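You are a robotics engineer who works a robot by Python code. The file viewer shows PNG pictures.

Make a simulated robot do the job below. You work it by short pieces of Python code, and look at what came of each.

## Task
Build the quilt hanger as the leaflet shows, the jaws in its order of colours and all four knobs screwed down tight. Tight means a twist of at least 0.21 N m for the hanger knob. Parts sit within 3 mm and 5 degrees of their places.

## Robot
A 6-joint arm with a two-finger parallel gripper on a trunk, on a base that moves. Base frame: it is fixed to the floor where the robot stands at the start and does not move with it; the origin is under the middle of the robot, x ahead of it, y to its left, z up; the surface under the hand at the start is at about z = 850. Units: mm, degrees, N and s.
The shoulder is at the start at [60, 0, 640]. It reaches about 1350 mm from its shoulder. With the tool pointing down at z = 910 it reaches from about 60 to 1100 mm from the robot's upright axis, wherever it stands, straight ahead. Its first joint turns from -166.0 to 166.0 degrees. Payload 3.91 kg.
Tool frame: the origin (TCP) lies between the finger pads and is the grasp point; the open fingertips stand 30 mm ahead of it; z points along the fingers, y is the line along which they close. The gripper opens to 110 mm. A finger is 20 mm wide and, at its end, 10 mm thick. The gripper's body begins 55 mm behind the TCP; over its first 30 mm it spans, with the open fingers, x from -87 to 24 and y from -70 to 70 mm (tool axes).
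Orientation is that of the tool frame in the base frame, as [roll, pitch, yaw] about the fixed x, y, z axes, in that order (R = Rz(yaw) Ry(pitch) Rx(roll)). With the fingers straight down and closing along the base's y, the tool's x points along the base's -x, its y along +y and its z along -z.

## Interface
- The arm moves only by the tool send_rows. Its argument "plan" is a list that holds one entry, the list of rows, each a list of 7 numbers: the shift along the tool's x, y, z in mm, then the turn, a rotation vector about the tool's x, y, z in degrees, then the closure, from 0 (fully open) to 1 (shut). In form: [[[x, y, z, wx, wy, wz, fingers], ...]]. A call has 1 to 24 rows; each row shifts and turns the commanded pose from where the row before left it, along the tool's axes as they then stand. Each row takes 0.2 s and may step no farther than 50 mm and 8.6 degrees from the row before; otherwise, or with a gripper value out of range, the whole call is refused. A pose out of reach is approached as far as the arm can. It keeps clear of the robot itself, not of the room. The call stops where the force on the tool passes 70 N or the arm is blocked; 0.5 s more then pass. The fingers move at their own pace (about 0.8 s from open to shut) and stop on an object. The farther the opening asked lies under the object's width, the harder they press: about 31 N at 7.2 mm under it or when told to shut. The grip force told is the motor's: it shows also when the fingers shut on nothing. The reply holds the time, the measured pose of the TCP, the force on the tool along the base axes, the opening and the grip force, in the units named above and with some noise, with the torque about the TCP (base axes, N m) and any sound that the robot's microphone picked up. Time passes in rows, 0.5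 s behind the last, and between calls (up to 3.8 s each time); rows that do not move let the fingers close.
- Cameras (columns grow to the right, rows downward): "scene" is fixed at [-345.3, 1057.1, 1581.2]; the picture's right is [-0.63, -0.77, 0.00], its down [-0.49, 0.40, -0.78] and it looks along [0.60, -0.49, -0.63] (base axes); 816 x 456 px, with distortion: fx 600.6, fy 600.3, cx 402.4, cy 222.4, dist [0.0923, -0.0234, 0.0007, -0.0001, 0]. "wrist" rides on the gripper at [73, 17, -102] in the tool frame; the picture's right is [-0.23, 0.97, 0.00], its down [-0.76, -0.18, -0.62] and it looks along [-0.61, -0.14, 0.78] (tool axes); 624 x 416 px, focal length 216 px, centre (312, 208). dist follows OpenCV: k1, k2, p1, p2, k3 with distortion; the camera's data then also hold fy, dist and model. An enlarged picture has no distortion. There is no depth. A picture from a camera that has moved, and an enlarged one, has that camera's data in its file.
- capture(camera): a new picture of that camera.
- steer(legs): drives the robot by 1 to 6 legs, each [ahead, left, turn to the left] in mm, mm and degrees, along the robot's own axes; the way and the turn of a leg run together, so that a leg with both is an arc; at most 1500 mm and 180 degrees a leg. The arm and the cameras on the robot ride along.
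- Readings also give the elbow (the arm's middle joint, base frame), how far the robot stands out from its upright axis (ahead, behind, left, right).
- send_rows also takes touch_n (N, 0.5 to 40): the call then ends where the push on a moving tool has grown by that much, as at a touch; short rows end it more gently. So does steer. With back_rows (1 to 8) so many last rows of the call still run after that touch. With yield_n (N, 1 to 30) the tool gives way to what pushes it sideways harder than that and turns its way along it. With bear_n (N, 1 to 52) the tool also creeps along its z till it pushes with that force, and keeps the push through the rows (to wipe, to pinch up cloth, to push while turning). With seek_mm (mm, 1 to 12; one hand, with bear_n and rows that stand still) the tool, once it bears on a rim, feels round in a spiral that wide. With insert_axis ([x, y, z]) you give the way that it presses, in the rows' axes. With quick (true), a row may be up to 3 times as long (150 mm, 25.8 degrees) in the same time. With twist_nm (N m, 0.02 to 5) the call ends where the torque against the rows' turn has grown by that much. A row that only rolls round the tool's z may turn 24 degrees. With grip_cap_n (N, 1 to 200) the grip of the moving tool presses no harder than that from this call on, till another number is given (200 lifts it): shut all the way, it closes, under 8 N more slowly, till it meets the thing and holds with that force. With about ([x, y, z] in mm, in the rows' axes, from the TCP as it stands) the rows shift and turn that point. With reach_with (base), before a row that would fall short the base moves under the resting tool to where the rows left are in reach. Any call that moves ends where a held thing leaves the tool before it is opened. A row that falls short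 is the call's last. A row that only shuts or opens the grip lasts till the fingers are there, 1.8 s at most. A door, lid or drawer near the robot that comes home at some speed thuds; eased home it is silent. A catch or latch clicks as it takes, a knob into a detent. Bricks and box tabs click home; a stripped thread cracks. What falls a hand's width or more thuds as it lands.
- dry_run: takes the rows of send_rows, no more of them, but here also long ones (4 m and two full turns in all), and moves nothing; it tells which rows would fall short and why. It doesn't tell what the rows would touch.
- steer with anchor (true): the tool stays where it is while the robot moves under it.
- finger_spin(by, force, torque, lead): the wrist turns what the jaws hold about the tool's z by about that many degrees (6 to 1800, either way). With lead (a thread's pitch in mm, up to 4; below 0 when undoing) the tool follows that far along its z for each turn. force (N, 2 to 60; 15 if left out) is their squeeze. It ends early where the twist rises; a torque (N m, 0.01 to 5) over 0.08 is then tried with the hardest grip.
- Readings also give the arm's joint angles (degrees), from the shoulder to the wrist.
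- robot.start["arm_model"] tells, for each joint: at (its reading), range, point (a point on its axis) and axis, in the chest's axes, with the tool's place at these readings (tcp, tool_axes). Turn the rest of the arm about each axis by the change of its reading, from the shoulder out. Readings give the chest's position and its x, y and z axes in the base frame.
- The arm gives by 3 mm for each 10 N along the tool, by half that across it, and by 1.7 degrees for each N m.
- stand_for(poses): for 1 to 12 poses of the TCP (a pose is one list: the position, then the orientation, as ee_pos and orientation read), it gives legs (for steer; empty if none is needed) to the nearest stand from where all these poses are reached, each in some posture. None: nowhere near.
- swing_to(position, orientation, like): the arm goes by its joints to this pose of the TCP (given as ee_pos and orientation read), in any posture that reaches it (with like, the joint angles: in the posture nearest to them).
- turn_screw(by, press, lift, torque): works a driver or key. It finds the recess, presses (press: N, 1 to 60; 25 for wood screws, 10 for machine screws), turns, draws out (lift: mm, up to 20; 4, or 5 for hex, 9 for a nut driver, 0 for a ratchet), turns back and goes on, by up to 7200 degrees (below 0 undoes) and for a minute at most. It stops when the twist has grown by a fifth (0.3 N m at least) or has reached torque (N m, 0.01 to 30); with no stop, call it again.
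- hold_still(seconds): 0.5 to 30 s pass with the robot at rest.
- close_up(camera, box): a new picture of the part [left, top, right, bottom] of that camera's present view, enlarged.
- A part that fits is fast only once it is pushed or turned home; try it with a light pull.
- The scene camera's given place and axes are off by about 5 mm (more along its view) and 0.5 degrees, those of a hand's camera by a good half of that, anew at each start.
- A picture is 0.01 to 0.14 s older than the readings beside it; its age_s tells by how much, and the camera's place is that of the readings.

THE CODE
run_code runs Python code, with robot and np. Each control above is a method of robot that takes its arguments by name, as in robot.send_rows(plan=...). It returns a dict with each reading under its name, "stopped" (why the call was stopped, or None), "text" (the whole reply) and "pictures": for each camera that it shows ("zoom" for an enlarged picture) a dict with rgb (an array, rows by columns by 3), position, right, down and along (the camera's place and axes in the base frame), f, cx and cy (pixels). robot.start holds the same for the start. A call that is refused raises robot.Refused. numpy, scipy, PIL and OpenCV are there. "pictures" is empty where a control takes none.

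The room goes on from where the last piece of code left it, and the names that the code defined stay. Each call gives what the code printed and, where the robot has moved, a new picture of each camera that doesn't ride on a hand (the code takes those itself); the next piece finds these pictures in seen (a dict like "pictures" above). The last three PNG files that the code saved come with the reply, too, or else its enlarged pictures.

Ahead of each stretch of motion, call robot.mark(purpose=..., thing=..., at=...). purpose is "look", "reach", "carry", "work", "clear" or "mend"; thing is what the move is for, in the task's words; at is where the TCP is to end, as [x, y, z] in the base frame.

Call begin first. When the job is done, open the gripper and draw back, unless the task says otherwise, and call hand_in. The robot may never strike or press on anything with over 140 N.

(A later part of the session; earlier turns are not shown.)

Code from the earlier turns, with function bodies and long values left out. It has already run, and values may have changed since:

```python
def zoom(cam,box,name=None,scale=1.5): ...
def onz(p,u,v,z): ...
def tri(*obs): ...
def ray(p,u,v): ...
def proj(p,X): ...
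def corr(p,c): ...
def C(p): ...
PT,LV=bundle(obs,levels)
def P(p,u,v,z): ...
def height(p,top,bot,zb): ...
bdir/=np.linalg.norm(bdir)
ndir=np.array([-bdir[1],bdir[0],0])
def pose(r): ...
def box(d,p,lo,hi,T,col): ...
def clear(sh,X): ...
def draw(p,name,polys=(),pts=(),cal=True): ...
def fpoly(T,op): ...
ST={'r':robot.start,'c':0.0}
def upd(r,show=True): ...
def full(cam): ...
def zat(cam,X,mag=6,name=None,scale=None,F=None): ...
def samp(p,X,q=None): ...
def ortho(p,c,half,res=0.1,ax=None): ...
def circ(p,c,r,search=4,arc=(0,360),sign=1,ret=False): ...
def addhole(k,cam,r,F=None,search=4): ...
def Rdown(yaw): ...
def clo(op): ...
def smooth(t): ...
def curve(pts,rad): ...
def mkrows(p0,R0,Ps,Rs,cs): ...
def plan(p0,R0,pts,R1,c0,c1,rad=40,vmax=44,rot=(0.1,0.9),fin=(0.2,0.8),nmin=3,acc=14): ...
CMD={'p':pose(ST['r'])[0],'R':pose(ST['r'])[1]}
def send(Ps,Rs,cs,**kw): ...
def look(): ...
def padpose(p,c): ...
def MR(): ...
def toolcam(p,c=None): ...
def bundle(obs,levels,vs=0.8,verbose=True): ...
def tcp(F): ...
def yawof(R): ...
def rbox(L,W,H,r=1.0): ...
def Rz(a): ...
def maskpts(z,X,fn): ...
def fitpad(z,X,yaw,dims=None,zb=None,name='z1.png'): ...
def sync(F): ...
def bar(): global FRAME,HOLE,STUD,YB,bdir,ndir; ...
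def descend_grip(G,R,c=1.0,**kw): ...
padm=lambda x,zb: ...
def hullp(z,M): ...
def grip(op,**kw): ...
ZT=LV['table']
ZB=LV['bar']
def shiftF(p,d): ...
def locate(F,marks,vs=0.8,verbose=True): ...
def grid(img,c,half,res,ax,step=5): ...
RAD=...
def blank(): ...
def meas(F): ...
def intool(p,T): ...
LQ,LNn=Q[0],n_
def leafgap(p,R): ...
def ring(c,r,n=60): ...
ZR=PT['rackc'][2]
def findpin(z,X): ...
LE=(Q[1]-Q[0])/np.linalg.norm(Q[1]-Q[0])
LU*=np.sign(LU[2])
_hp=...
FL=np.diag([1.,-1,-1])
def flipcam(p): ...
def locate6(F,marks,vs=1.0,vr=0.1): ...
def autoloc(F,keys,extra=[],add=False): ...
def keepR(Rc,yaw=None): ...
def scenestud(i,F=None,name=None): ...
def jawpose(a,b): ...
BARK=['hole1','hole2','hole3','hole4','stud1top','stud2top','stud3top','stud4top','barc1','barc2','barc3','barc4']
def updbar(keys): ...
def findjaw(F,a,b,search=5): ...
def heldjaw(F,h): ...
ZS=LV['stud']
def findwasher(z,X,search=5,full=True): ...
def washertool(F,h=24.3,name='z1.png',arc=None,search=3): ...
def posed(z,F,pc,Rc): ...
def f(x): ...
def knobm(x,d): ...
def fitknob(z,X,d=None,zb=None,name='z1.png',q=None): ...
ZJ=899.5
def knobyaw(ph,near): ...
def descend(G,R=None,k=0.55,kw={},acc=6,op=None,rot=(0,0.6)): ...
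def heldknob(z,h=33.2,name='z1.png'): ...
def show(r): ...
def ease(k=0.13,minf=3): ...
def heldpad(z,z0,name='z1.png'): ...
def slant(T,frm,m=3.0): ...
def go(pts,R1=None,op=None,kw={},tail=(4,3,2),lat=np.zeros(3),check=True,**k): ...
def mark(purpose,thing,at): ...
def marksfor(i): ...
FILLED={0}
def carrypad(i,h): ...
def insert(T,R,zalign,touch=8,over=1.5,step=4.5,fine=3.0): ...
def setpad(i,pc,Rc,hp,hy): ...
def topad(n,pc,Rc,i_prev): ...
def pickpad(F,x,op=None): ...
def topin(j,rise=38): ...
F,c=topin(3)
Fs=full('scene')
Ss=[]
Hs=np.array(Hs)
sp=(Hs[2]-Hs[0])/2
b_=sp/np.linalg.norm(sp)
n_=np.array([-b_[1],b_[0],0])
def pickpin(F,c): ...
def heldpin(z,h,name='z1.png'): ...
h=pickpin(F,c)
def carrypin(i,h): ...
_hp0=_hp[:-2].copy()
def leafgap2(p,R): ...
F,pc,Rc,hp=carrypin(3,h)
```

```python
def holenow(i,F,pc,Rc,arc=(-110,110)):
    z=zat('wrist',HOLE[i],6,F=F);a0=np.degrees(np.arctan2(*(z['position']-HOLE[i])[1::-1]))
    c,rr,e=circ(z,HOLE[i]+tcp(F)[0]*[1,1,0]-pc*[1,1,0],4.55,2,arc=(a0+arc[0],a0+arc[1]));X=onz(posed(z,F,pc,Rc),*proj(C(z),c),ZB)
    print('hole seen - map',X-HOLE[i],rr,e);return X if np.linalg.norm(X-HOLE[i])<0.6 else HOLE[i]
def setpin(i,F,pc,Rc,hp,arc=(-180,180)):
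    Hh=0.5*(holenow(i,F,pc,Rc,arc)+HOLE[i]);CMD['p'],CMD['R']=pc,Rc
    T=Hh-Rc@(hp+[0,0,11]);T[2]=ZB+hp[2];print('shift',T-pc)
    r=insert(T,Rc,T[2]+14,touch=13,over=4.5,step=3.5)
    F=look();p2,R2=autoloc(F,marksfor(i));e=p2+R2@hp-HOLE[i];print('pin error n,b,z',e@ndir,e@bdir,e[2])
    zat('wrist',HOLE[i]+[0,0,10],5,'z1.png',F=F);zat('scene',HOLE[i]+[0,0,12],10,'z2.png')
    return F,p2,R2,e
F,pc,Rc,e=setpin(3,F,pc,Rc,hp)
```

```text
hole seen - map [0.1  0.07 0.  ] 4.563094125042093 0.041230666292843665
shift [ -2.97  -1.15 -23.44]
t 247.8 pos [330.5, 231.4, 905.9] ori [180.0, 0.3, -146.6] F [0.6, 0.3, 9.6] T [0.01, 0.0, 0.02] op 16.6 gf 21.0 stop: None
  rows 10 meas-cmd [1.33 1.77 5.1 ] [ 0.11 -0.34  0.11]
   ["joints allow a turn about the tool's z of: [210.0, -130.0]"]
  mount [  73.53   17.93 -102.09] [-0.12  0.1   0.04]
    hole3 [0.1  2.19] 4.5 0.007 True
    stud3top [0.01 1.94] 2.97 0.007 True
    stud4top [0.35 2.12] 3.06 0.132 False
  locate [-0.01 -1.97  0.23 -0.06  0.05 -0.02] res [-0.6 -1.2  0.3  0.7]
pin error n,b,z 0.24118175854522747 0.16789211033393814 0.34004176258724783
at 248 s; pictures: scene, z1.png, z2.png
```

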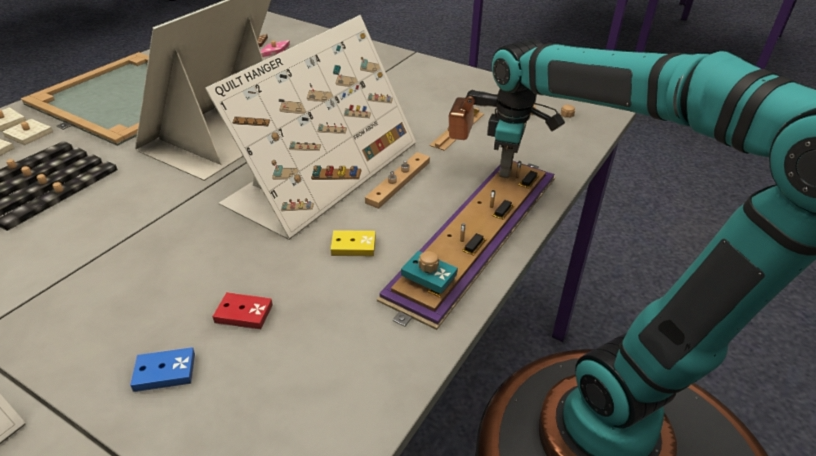

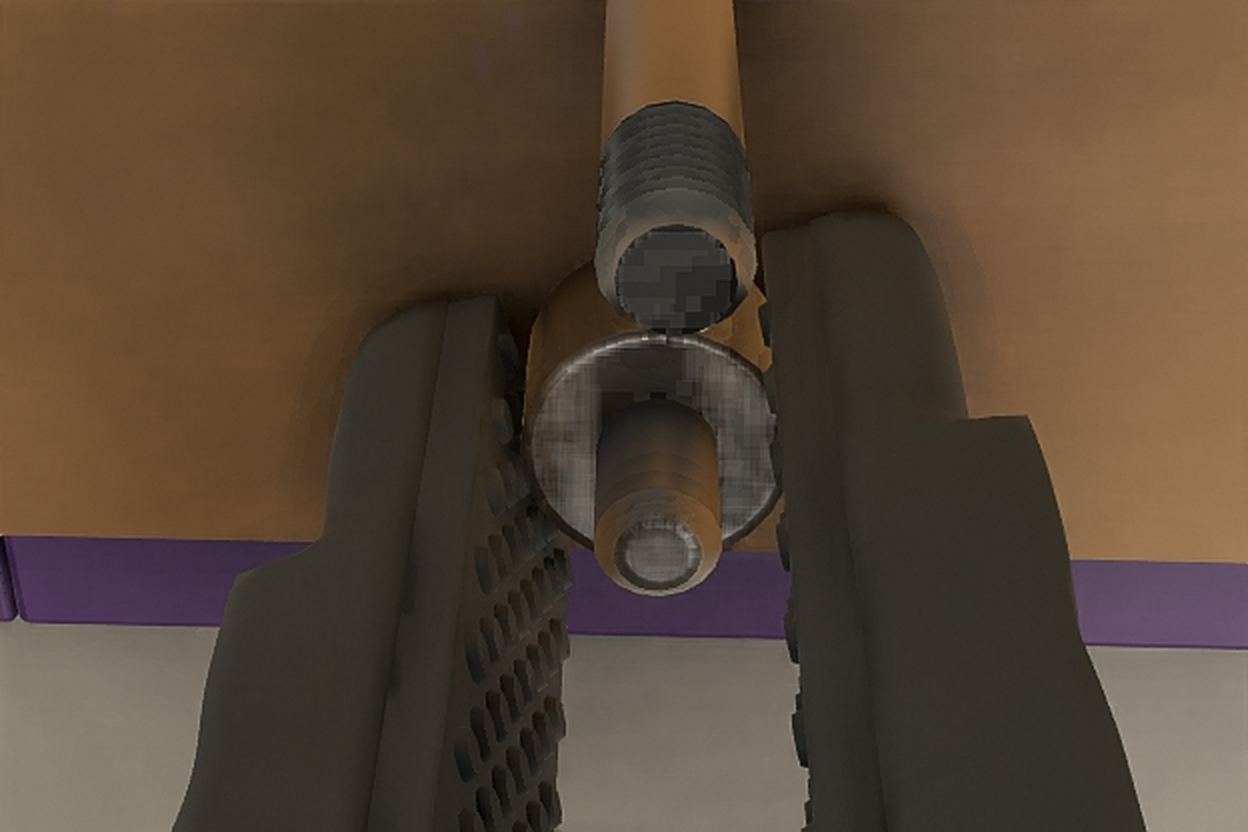

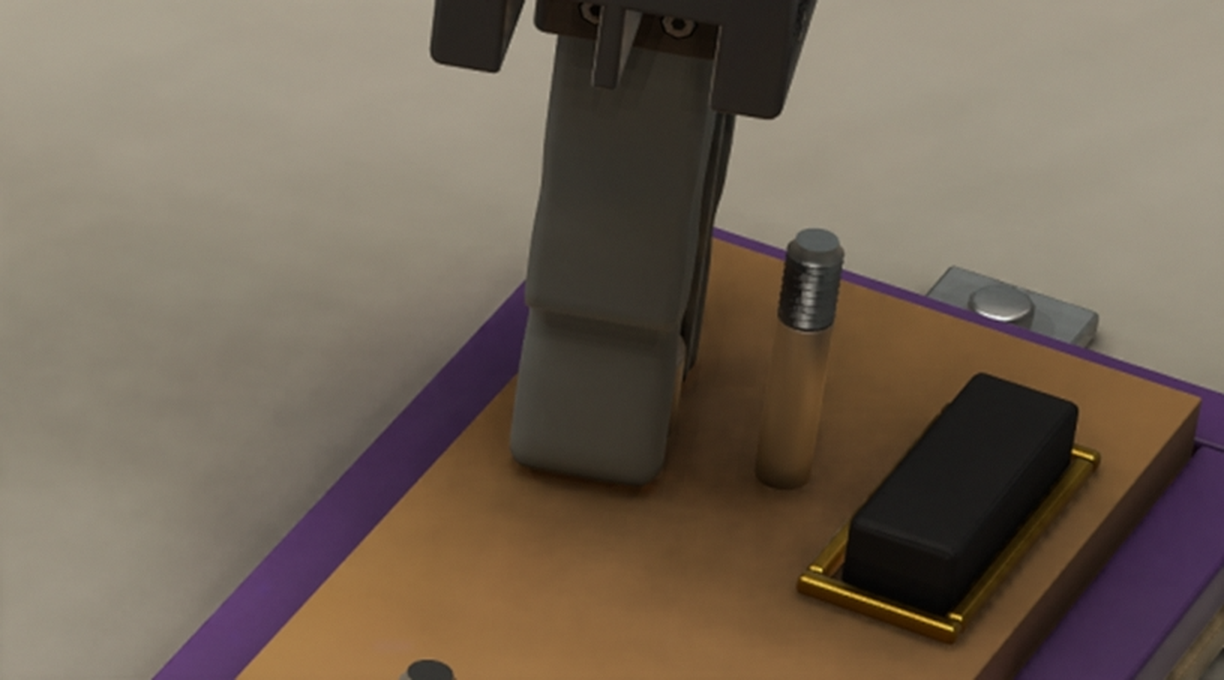

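```python
def release(thing,op,pc,Rc,top=960):
    fz=ST['r']['contact_force'][2];CMD['p'],CMD['R']=pc.copy(),Rc
    mark('clear',thing,np.r_[pc[:2],top])
    if fz>4:
        send([pc+[0,0,0.38*fz]],[Rc],[clo(op)]);CMD['p']=pc.copy()
    else: grip(op)
release('pin',27,pc,Rc);FILLED.add(3)
F,c=topin(2,rise=35)
zs=zat('scene',HOLE[3]+[0,0,12],10)
draw(zs,'z2.png',[(ring(HOLE[3]+[0,0,h_],rr),'red') for h_,rr in((0,9),(11.7,8.6),(23.3,2.3))])
```

```text
t 248.5 pos [329.7, 231.0, 904.4] ori [180.0, 0.2, -146.6] F [1.3, -0.2, 0.8] T [-0.01, -0.03, 0.05] op 26.5 gf 0.1 stop: None
  rows 1 meas-cmd [ 0.42  1.43 -4.89] [ 0.12 -0.07  0.03]
   ["joints allow a turn about the tool's z of: [210.0, -130.0]"]
  leaflet gap 42 rows 20
t 252.9 pos [481.4, 381.0, 923.6] ori [-179.9, 0.2, -71.9] F [0.6, -0.5, 0.2] T [-0.03, -0.02, -0.02] op 35.7 gf 0.0 stop: None
  rows 20 meas-cmd [ 2.81  0.95 -0.4 ] [ 0.22 -0.03 -0.1 ]
   ["joints allow a turn about the tool's z of: [270.0, -70.0]"]
  mount [  72.58   18.4  -103.39] [-0.22 -0.01  0.16]
[1.42 0.81 0.61]
pin [477.9 380.4 876.2] 8.375631310877635 0.037989192686107565 (array([477.87, 380.34, 864.7 ]), np.float64(8.968484351547078), 0.03753851212907833)
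at 253 s; pictures: scene, z1.png, z2.png
```

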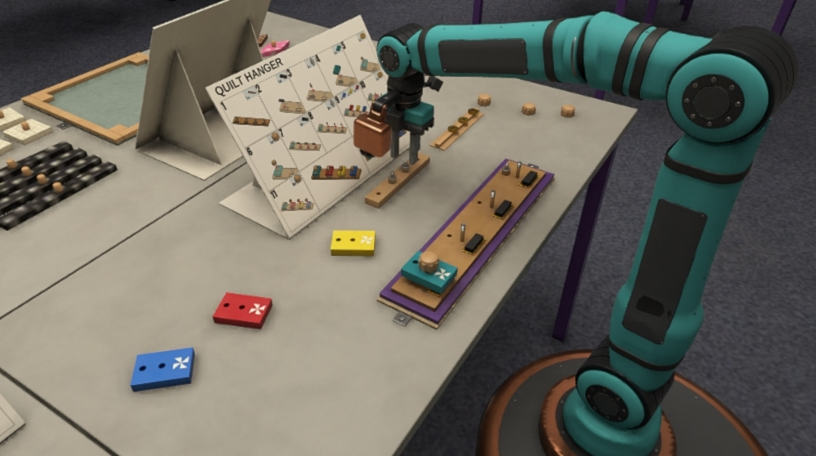

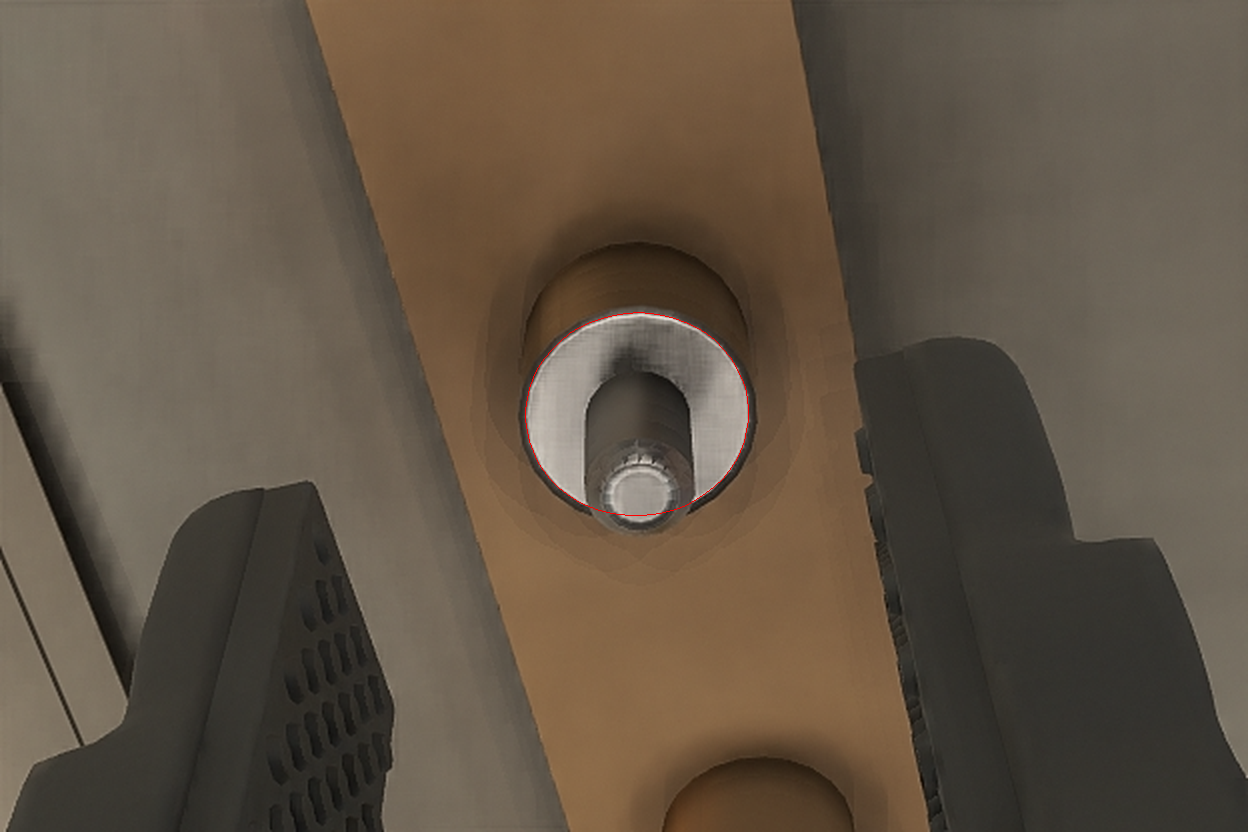

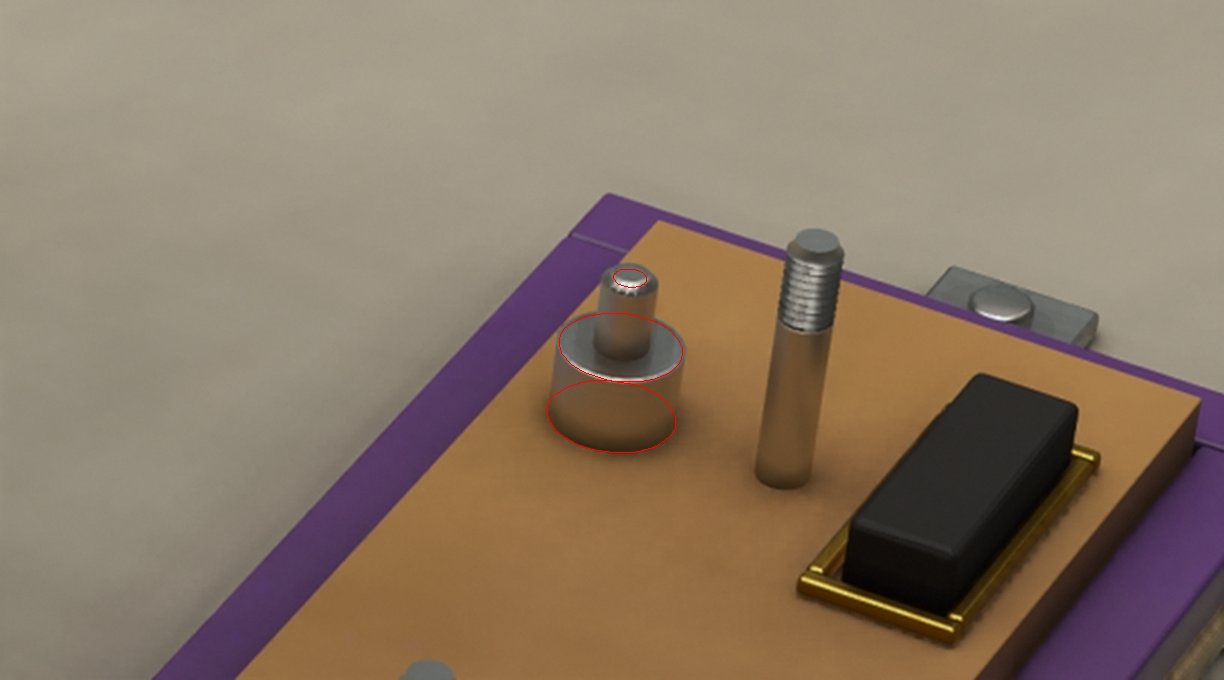

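```python
h=pickpin(F,c)
F,pc,Rc,hp=carrypin(2,h)
```

```text
t 254.7 pos [476.3, 380.3, 895.8] ori [-179.9, 0.3, -71.9] F [0.2, -0.4, 0.7] T [-0.01, 0.0, -0.01] op 35.7 gf 0.1 stop: None
  rows 5 meas-cmd [-1.6 -0.1 -1.9] [ 0.32 -0.   -0.1 ]
   ["joints allow a turn about the tool's z of: [270.0, -70.0]"]
  mount [  73.02   16.81 -103.41] [-0.12  0.05  0.16]
pin [477.7  380.87 876.2 ] 8.383022250961753 0.004728780350482964 (array([477.39, 380.12, 864.7 ]), np.float64(8.289072120712794), 0.07171523459304119)
pin in tool [-0.28 -1.06 20.6 ]
t 255.2 pos [477.4, 380.2, 894.5] ori [-179.9, 0.2, -71.8] F [2.3, -0.6, 0.5] T [0.02, -0.03, -0.19] op 33.9 gf 31.1 stop: None
  rows 1 meas-cmd [-0.5 -0.2 -3.2] [ 0.22 -0.03  0.  ]
   ['mean force: [1.54, -0.29, 0.22]', "joints allow a turn about the tool's z of: [270.0, -70.0]"]
Traceback (most recent call last):
  File "code77", line 2, in <module>
    h=pickpin(F,c)
  File "code72", line 17, in pickpin
    r=grip(9);assert 14<r['opening']<19
                     ^^^^^^^^^^^^^^^^^^
AssertionError
at 255 s; pictures: scene, 492_zoom.png
```

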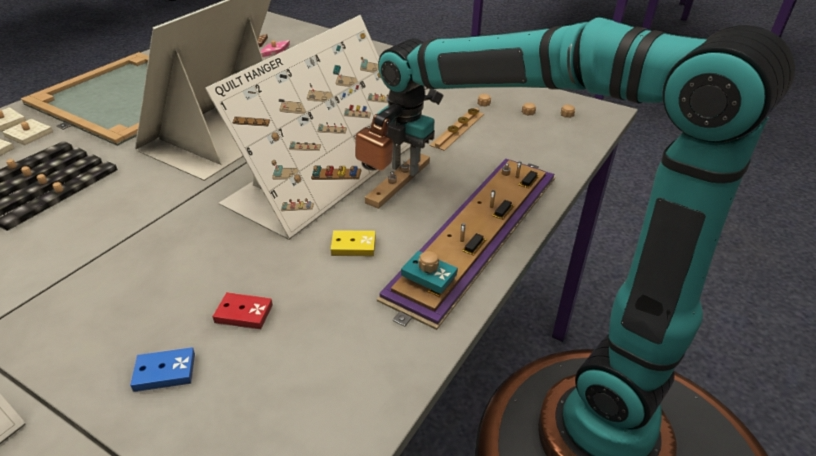

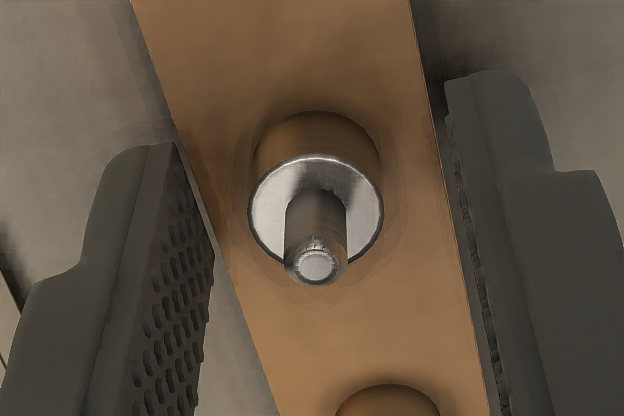

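```python
p=CMD['p'];R=CMD['R']
mark('mend','pin',p+[0,0,3])
r=send([p,p+[0,0,2],p+[0.5,0.1,4]],[R]*3,[clo(39)]*3)
F=look();z=zat('wrist',c,5,'z1.png',F=F);c2=findpin(z,c);pp,RR=tcp(F);t=RR.T@(c2-pp);print('pin in tool',t,meas(F)[0][2]-ZR)
```

```text
t 256.9 pos [478.1, 381.5, 899.1] ori [-180.0, 0.2, -71.8] F [-0.2, 0.9, 0.1] T [0.01, 0.01, -0.04] op 38.9 gf 0.0 stop: None
  rows 3 meas-cmd [-0.3  1.  -2.6] [0.19 0.06 0.  ]
   ["joints allow a turn about the tool's z of: [270.0, -70.0]"]
  mount [  73.93   18.64 -104.46] [-0.05  0.16  0.08]
pin [477.45 379.94 876.2 ] 8.44315205509959 0.0019165384297483712 (array([477.22, 379.13, 864.7 ]), np.float64(8.398149610937185), 0.0631989308126446)
pin in tool [-0.04 -0.23 24.83] 35.655541576788096
at 257 s; pictures: scene, z1.png
```

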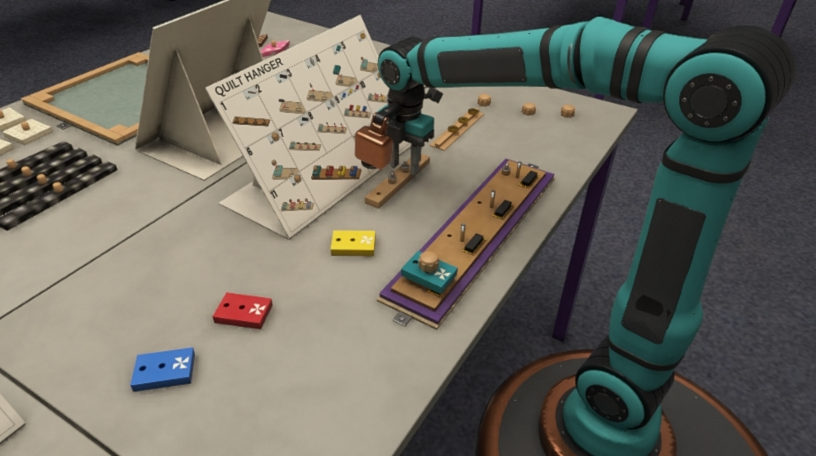

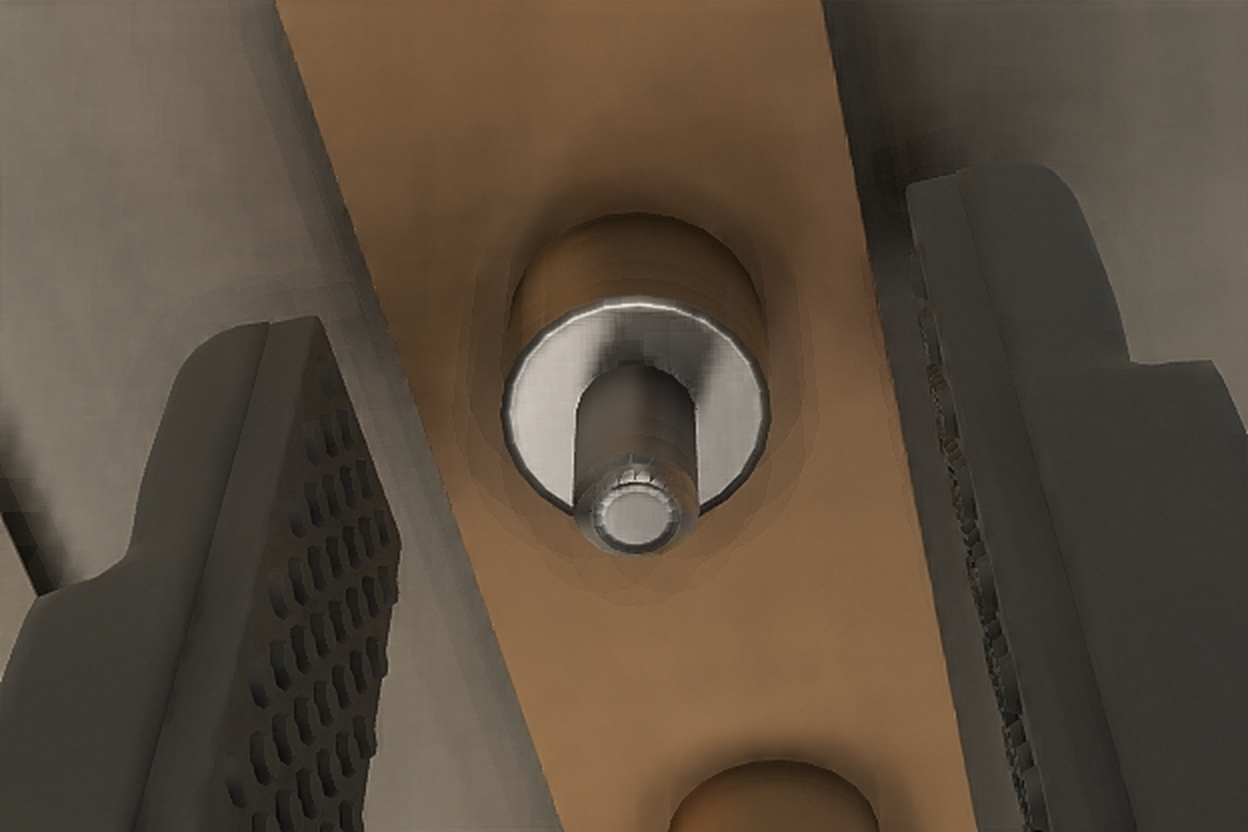

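```python
r=grip(9);assert 14<r['opening']<19
F=look();h=35.3;CMD['p']=meas(F)[0]+[0,0,1]
F,pc,Rc,hp=carrypin(2,h)
```

```text
t 257.4 pos [478.3, 381.0, 899.0] ori [179.9, 0.2, -71.8] F [-0.3, 0.9, 0.1] T [0.02, 0.02, 0.02] op 16.6 gf 20.7 stop: None
  rows 1 meas-cmd [-0.1  0.5 -2.7] [0.16 0.16 0.  ]
   ['mean force: [0.18, 0.09, 0.07]', "joints allow a turn about the tool's z of: [270.0, -70.0]"]
  mount [  73.87   18.69 -104.43] [0.   0.15 0.08]
  leaflet gap 37 rows 20
t 262.1 pos [294.5, 347.4, 930.8] ori [179.9, -0.1, -146.7] F [0.4, -0.2, -0.3] T [-0.02, 0.01, 0.03] op 16.6 gf 20.7 stop: None
  rows 20 meas-cmd [ 0.94  1.02 -0.32] [0.03 0.14 0.1 ]
   ["joints allow a turn about the tool's z of: [190.0, -140.0]"]
  mount [  74.48   16.92 -101.84] [-0.18 -0.06  0.04]
    hole3 [-0.42  1.56] 4.69 0.057 False
    hole2 [-0.68  1.73] 4.5 0.033 True
    stud2top [-0.79  1.49] 2.99 0.009 True
    stud3top [-0.7   1.29] 2.98 0.084 True
    stud4top [-0.78  1.59] 2.97 0.004 True
  locate [ 0.7  -0.97  0.08 -0.14  0.02 -0.05] res [-0.7 -1.1  0.3  0.6  0.2  0.2 -0.1 -0.1]
[ 0.44 -1.08 -0.77] 213.24538908219944 [ -0.15  -0.08 -57.3 ]
   pin bottom [ 0.39 -0.22 35.3 ] 8.62 0.054 top [ 0.22 -0.28 23.8 ] 8.42 0.027
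at 262 s; pictures: scene, z1.png
```

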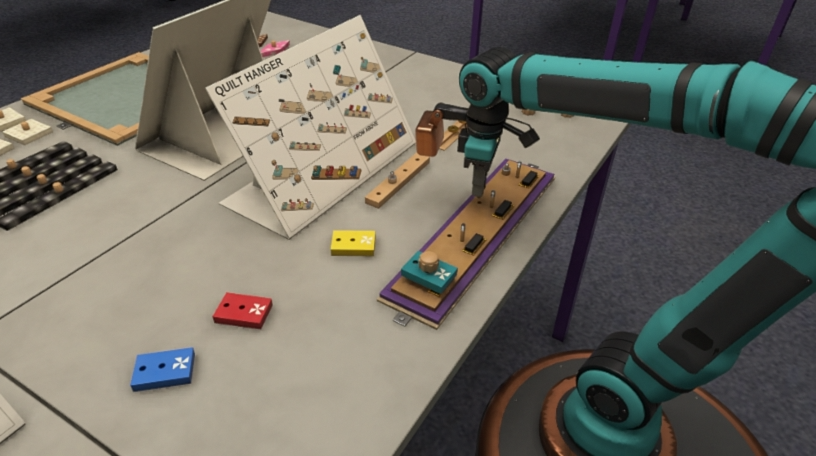

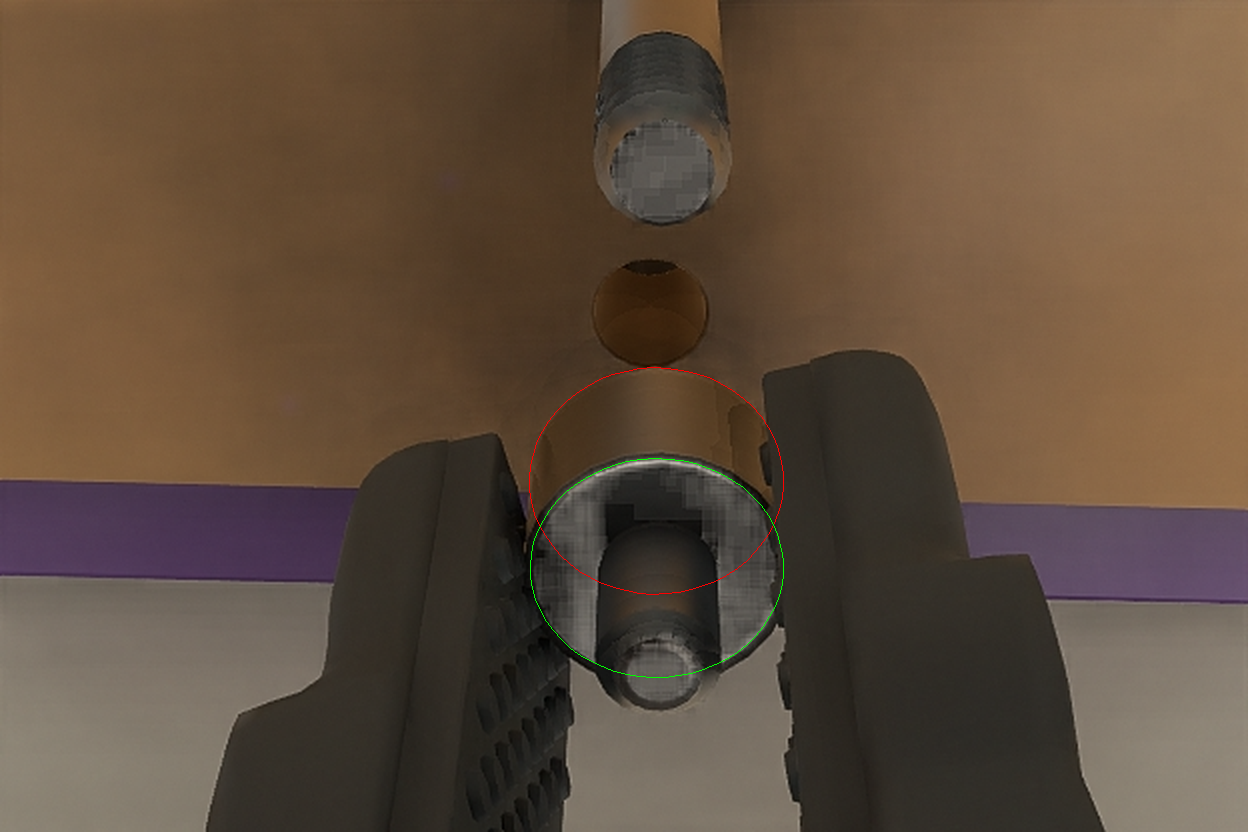

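```python
F,pc,Rc,e=setpin(2,F,pc,Rc,hp)
if e[2]<1.2:
    release('pin',27,pc,Rc);FILLED.add(2)
    F,c=topin(1,rise=35)
    zs=zat('scene',HOLE[2]+[0,0,12],10)
    draw(zs,'z2.png',[(ring(HOLE[2]+[0,0,h_],rr),'red') for h_,rr in((0,9),(11.7,8.6),(23.3,2.3))])
```

```text
hole seen - map [0.13 0.09 0.  ] 4.580678333323781 0.068208029539226
shift [ -2.13  -1.27 -23.23]
t 264.4 pos [291.8, 345.0, 907.4] ori [179.7, 0.1, -146.7] F [-0.4, 2.6, 10.8] T [0.04, 0.05, -0.01] op 16.6 gf 21.1 stop: None
  rows 10 meas-cmd [-0.07  0.97  4.78] [ 0.38 -0.07  0.05]
   ["joints allow a turn about the tool's z of: [190.0, -140.0]"]
  mount [  73.54   17.26 -103.24] [0.04 0.05 0.07]
    hole2 [-0.63  1.66] 4.52 0.005 True
    stud2top [-0.83  1.72] 3.0 0.005 True
    stud3top [-0.42  0.82] 3.06 0.16 False
    stud4top [-0.35  0.04] 3.0 0.034 True
  locate [ 0.92 -0.53 -0.68 -0.06  0.03 -0.  ] res [-0.9 -0.9  0.4  0.6  0.1  0. ]
pin error n,b,z 0.38557362608090623 0.16393092615582977 0.421605128519559
t 265.2 pos [291.3, 344.7, 906.9] ori [179.6, 0.0, -146.7] F [-0.5, 0.1, -0.7] T [-0.05, 0.0, -0.01] op 26.4 gf 0.0 stop: None
  rows 1 meas-cmd [-0.84  0.84 -4.75] [0.29 0.14 0.04]
   ["joints allow a turn about the tool's z of: [190.0, -140.0]"]
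  leaflet gap 44 rows 20
t 269.7 pos [463.3, 429.9, 923.2] ori [-179.9, 0.2, -71.8] F [-0.2, -1.0, 0.2] T [0.0, 0.01, 0.02] op 35.9 gf 0.0 stop: None
  rows 20 meas-cmd [ 0.41  2.27 -0.8 ] [ 0.22 -0.03  0.  ]
   ["joints allow a turn about the tool's z of: [260.0, -80.0]"]
  mount [  73.58   16.34 -102.59] [-0.25 -0.19  0.07]
[ 1.02  2.12 -0.36]
pin [462.98 428.16 876.2 ] 8.362102601698252 0.03181825064651811 (array([462.96, 428.15, 864.7 ]), np.float64(8.961110752630484), 0.02015428605401315)
at 270 s; pictures: scene, z1.png, z2.png
```

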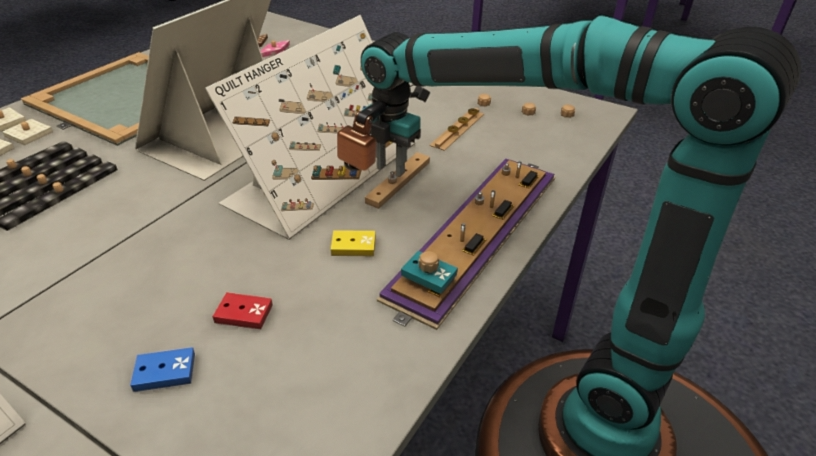

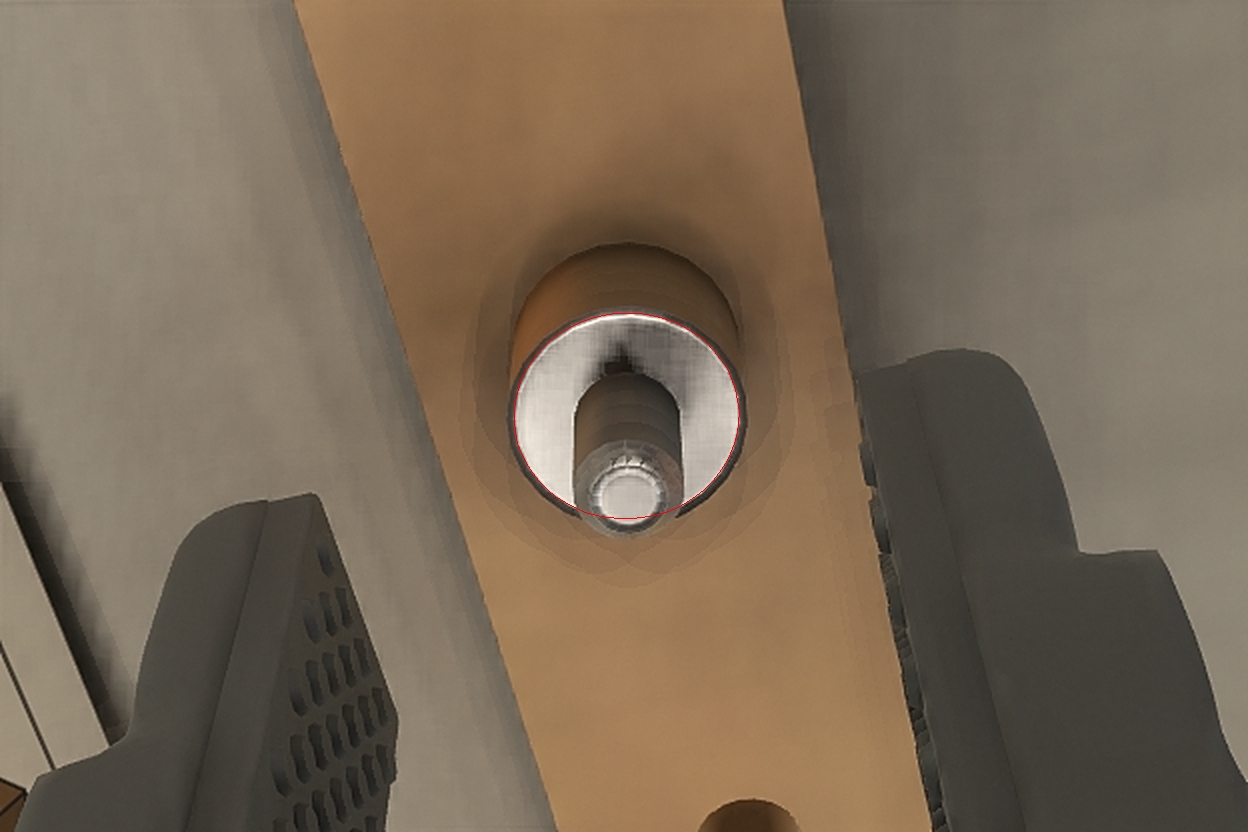

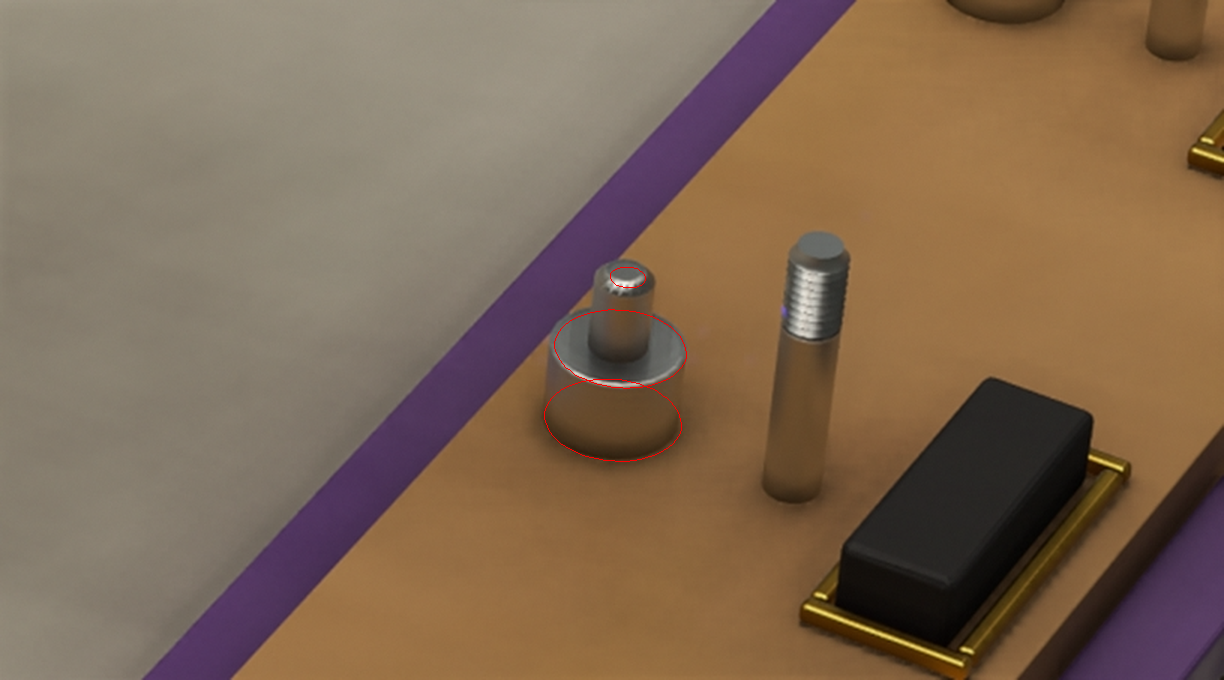

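```python
def pickpin(F,c):
    sync(F);G=np.r_[c[:2],ZR+35.3]
    r=descend(G,Rdown(YB+90),kw=dict(touch_n=4),acc=5);assert r['stopped'] is None
    F=look();z=zat('wrist',c,5,F=F);q=flipcam(z);p,R=tcp(F);t=R.T@(c-p)
    cc,rr,e=circ(q,[0,0,-t[2]],8.4,3,arc=(-150,125),sign=-1);hh=(t[2]+101.5)*8.38/rr-101.5;print('pin in tool',FL@cc,rr,hh,meas(F)[0][2]-ZR-11.5)
    h=11.5+0.5*(hh+meas(F)[0][2]-ZR-11.5);assert h>33
    r=grip(9);assert 14<r['opening']<19
    F=look();CMD['p']=0.5*(CMD['p']+meas(F)[0]);return h
updbar(['hole2','stud2top','stud3top','stud4top'])
def addend(i):
    k='end%d'%(i+1);X=np.r_[HOLE[i][:2],ZJ];c_,rr,e=circ(zat('scene',X,10),X,4.85,2);print(k,c_-X,rr,e)
    if e<0.08: PT[k]=c_;RAD[k]=4.87
addend(0)
def marksfor(i):
    L=[k for j in range(1,4) for k in(['hole%d'%(j+1)] if j!=i and j not in FILLED else [])+(['stud%dtop'%(j+1)] if j not in CAPPED else [])]
    return L+[k for k in PT if k.startswith('end')]
CAPPED={0}
h=pickpin(F,c)
F,pc,Rc,hp=carrypin(1,h)
```

```text
hole2 [-0.02  0.08] 4.43 0.038 True
    stud2top [-0.04  0.04] 2.98 0.003 True
    stud3top [-0.04  0.09] 2.96 0.039 True
    stud4top [-0.05  0.11] 2.95 0.035 True
  bar [-0.03  0.08 -0.  ] [-0.02  0.    0.    0.04  0.   -0.01  0.01 -0.03]
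end1 [-0.48 -0.13  0.  ] 4.843302402781379 0.039075872081906216
t 271.4 pos [462.9, 428.3, 898.8] ori [-179.8, -0.2, -71.7] F [-0.3, -0.4, -1.6] T [0.02, 0.0, 0.0] op 35.9 gf 0.1 stop: None
  rows 5 meas-cmd [-0.08  0.14 -1.2 ] [-0.13 -0.25  0.11]
   ["joints allow a turn about the tool's z of: [260.0, -80.0]"]
  mount [  73.26   17.43 -103.41] [-0.07 -0.05  0.1 ]
pin in tool [-0.39  0.35 23.74] 8.385305065419624 23.662220370648868 23.34242164741579
t 272.1 pos [463.1, 428.0, 898.5] ori [-179.9, -0.2, -71.7] F [-0.3, -0.1, 0.8] T [-0.01, 0.01, -0.02] op 16.5 gf 22.1 stop: None
  rows 1 meas-cmd [ 0.12 -0.16 -1.5 ] [-0.16 -0.16  0.11]
   ['mean force: [-0.1, -0.12, -0.41]', "joints allow a turn about the tool's z of: [260.0, -80.0]"]
  mount [  73.2    17.48 -103.48] [-0.04 -0.05  0.1 ]
  leaflet gap 38 rows 20
t 276.4 pos [255.9, 456.8, 930.8] ori [-179.7, -0.2, -146.7] F [0.8, 0.1, -0.5] T [-0.04, 0.0, -0.03] op 16.5 gf 22.3 stop: None
  rows 20 meas-cmd [-1.39  0.01 -0.03] [-0.36  0.    0.11]
   ["joints allow a turn about the tool's z of: [170.0, -160.0]"]
  mount [  75.05   16.35 -101.13] [-0.2  -0.15  0.04]
    hole2 [-1.38  0.34] 4.59 0.037 False
    stud2top [-1.57  0.16] 2.93 0.067 True
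    stud3top [-1.79  1.  ] 2.95 0.006 True
    end1 [-1.72  0.39] 4.89 0.043 True
  locate [ 1.29  0.29  0.41 -0.21 -0.06 -0.12] res [ 0.8 -0.2 -0.3  0.2 -0.5  0.1]
[-1.2  -1.73 -0.7 ] 213.18299407334248 [  0.11  -0.48 -57.3 ]
   pin bottom [-0.47 -0.25 35.  ] 8.89 0.073 top [-0.54 -0.23 23.5 ] 8.36 0.035
at 276 s; pictures: scene, z1.png
```

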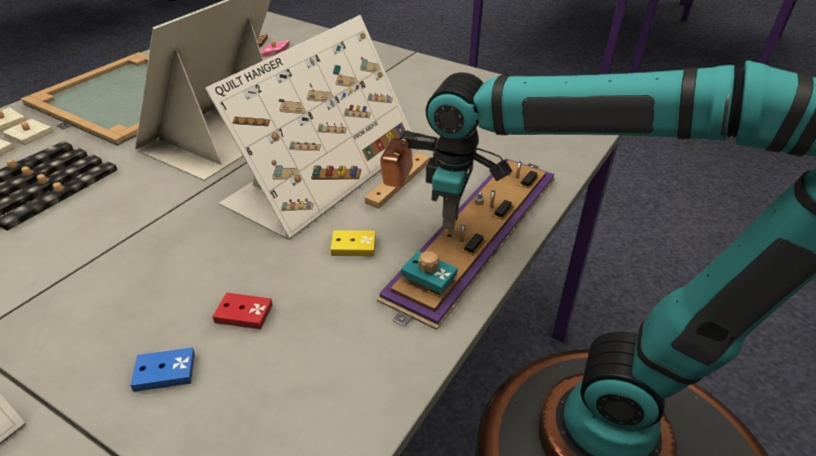

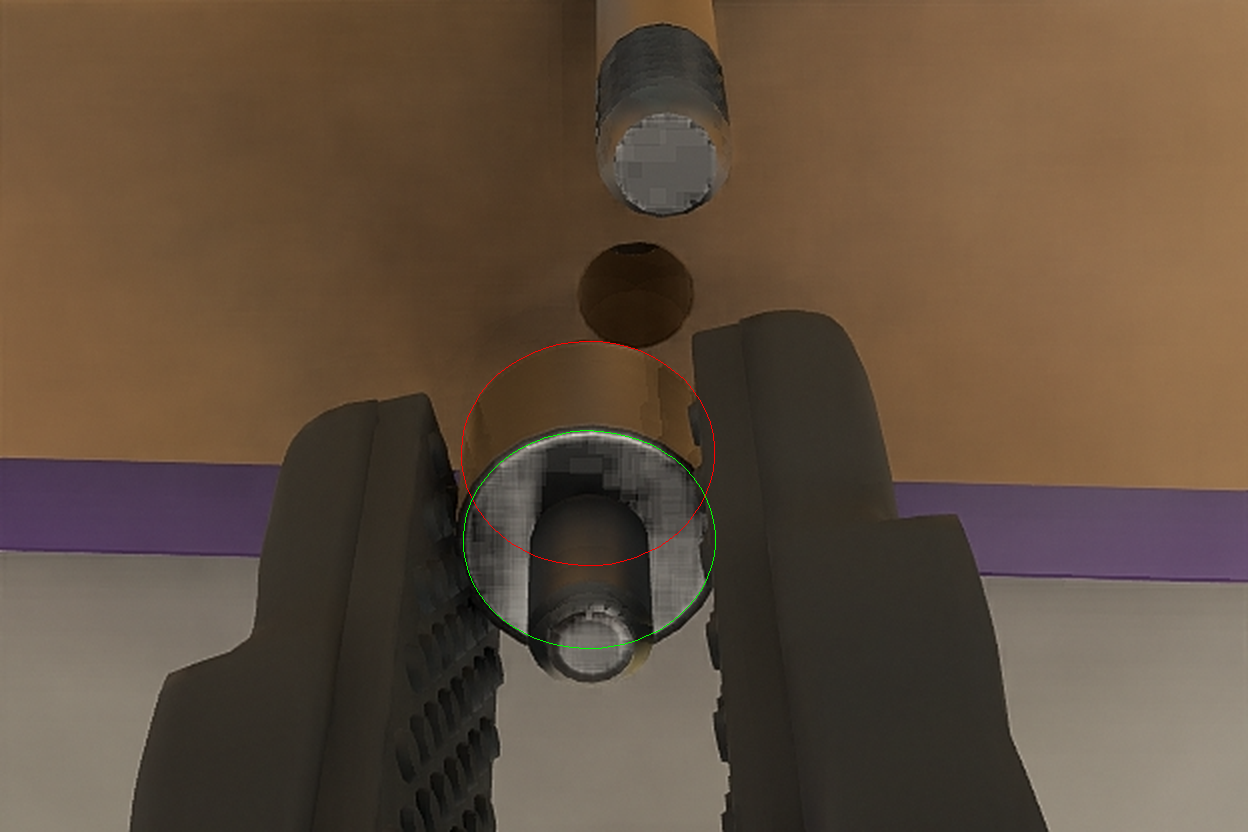

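```python
def tojaw(name,a,b,rise=35,top=975):
    X,yaw=jawpose(PT[a],PT[b]);H=np.r_[X[:2],ZT+35+27];p=CMD['p']
    mark('reach',name,np.r_[X[:2],ZT+35])
    go([np.r_[p[:2],top],np.r_[X[:2],top],H],Rdown(yaw),op=70,rad=[(rise,45),(80,50)],fin=(0.3,0.75),rot=(0.22,0.85),acc=13)
    F=look();print(tcp(F)[0]-CMD['p'],yaw)
    zat('wrist',X,3,'z1.png',F=F);X,yaw=findjaw(F,PT[a],PT[b]);return F,X,yaw
F,pc,Rc,e=setpin(1,F,pc,Rc,hp,(-140,140))
if e[2]<1.2:
    release('pin',27,pc,Rc);FILLED.add(1)
    F,X,yaw=tojaw('red jaw','redmid','redend')
    zs=zat('scene',HOLE[1]+[0,0,12],10)
    draw(zs,'z2.png',[(ring(HOLE[1]+[0,0,h_],rr),'red') for h_,rr in((0,9),(11.7,8.6),(23.3,2.3))])
```

```text
hole seen - map [ 0.22 -0.08  0.  ] 4.53667508894547 0.03787779780134359
shift [ -2.7    3.04 -23.3 ]
t 278.7 pos [253.9, 459.8, 906.0] ori [-179.8, -0.2, -146.7] F [-0.4, -2.1, 9.7] T [-0.04, 0.05, 0.0] op 16.5 gf 22.1 stop: None
  rows 10 meas-cmd [0.51 1.69 3.67] [0.2  0.17 0.12]
   ["joints allow a turn about the tool's z of: [170.0, -160.0]"]
  mount [  74.37   17.39 -103.4 ] [-0.06 -0.14  0.02]
    stud2top [-0.12  1.36] 3.04 0.123 False
    stud3top [-0.15  1.05] 2.98 0.005 True
    end1 [-0.4   2.34] 4.95 0.047 True
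  locate [ 0.55 -1.42 -0.54 -0.04 -0.01 -0.01] res [-0.   0.  -0.1 -0. ]
pin error n,b,z -0.020576904326142238 0.12040622479907198 -0.12202639962958983
t 279.5 pos [252.3, 460.7, 906.2] ori [-179.9, -0.2, -146.7] F [-0.6, 0.3, -0.4] T [0.0, 0.04, 0.0] op 26.8 gf 0.0 stop: None
  rows 1 meas-cmd [-1.04  2.85 -4.19] [ 0.15  0.19 -0.01]
   ["joints allow a turn about the tool's z of: [170.0, -160.0]"]
  leaflet gap 102 rows 17
t 283.8 pos [340.3, 834.7, 910.6] ori [-179.9, -0.1, -139.7] F [-0.6, 0.1, -0.7] T [-0.03, -0.01, 0.02] op 69.4 gf 0.0 stop: None
  rows 17 meas-cmd [1.41 1.85 0.02] [-0.14  0.01 -0.29]
   ["joints allow a turn about the tool's z of: [160.0, -180.0]"]
  mount [  74.75   17.95 -102.9 ] [-0.13 -0.12 -0.04]
[-0.48  1.6   0.71] 220.5927627014463
jaw (array([337.72, 833.43, 863.9 ]), np.float64(5.045177279476634), 0.030444617684435737) (array([357.75, 850.49, 863.93]), np.float64(4.971015208230364), 0.036817775094381666) 26.305637106989536
at 284 s; pictures: scene, z1.png, z2.png
```

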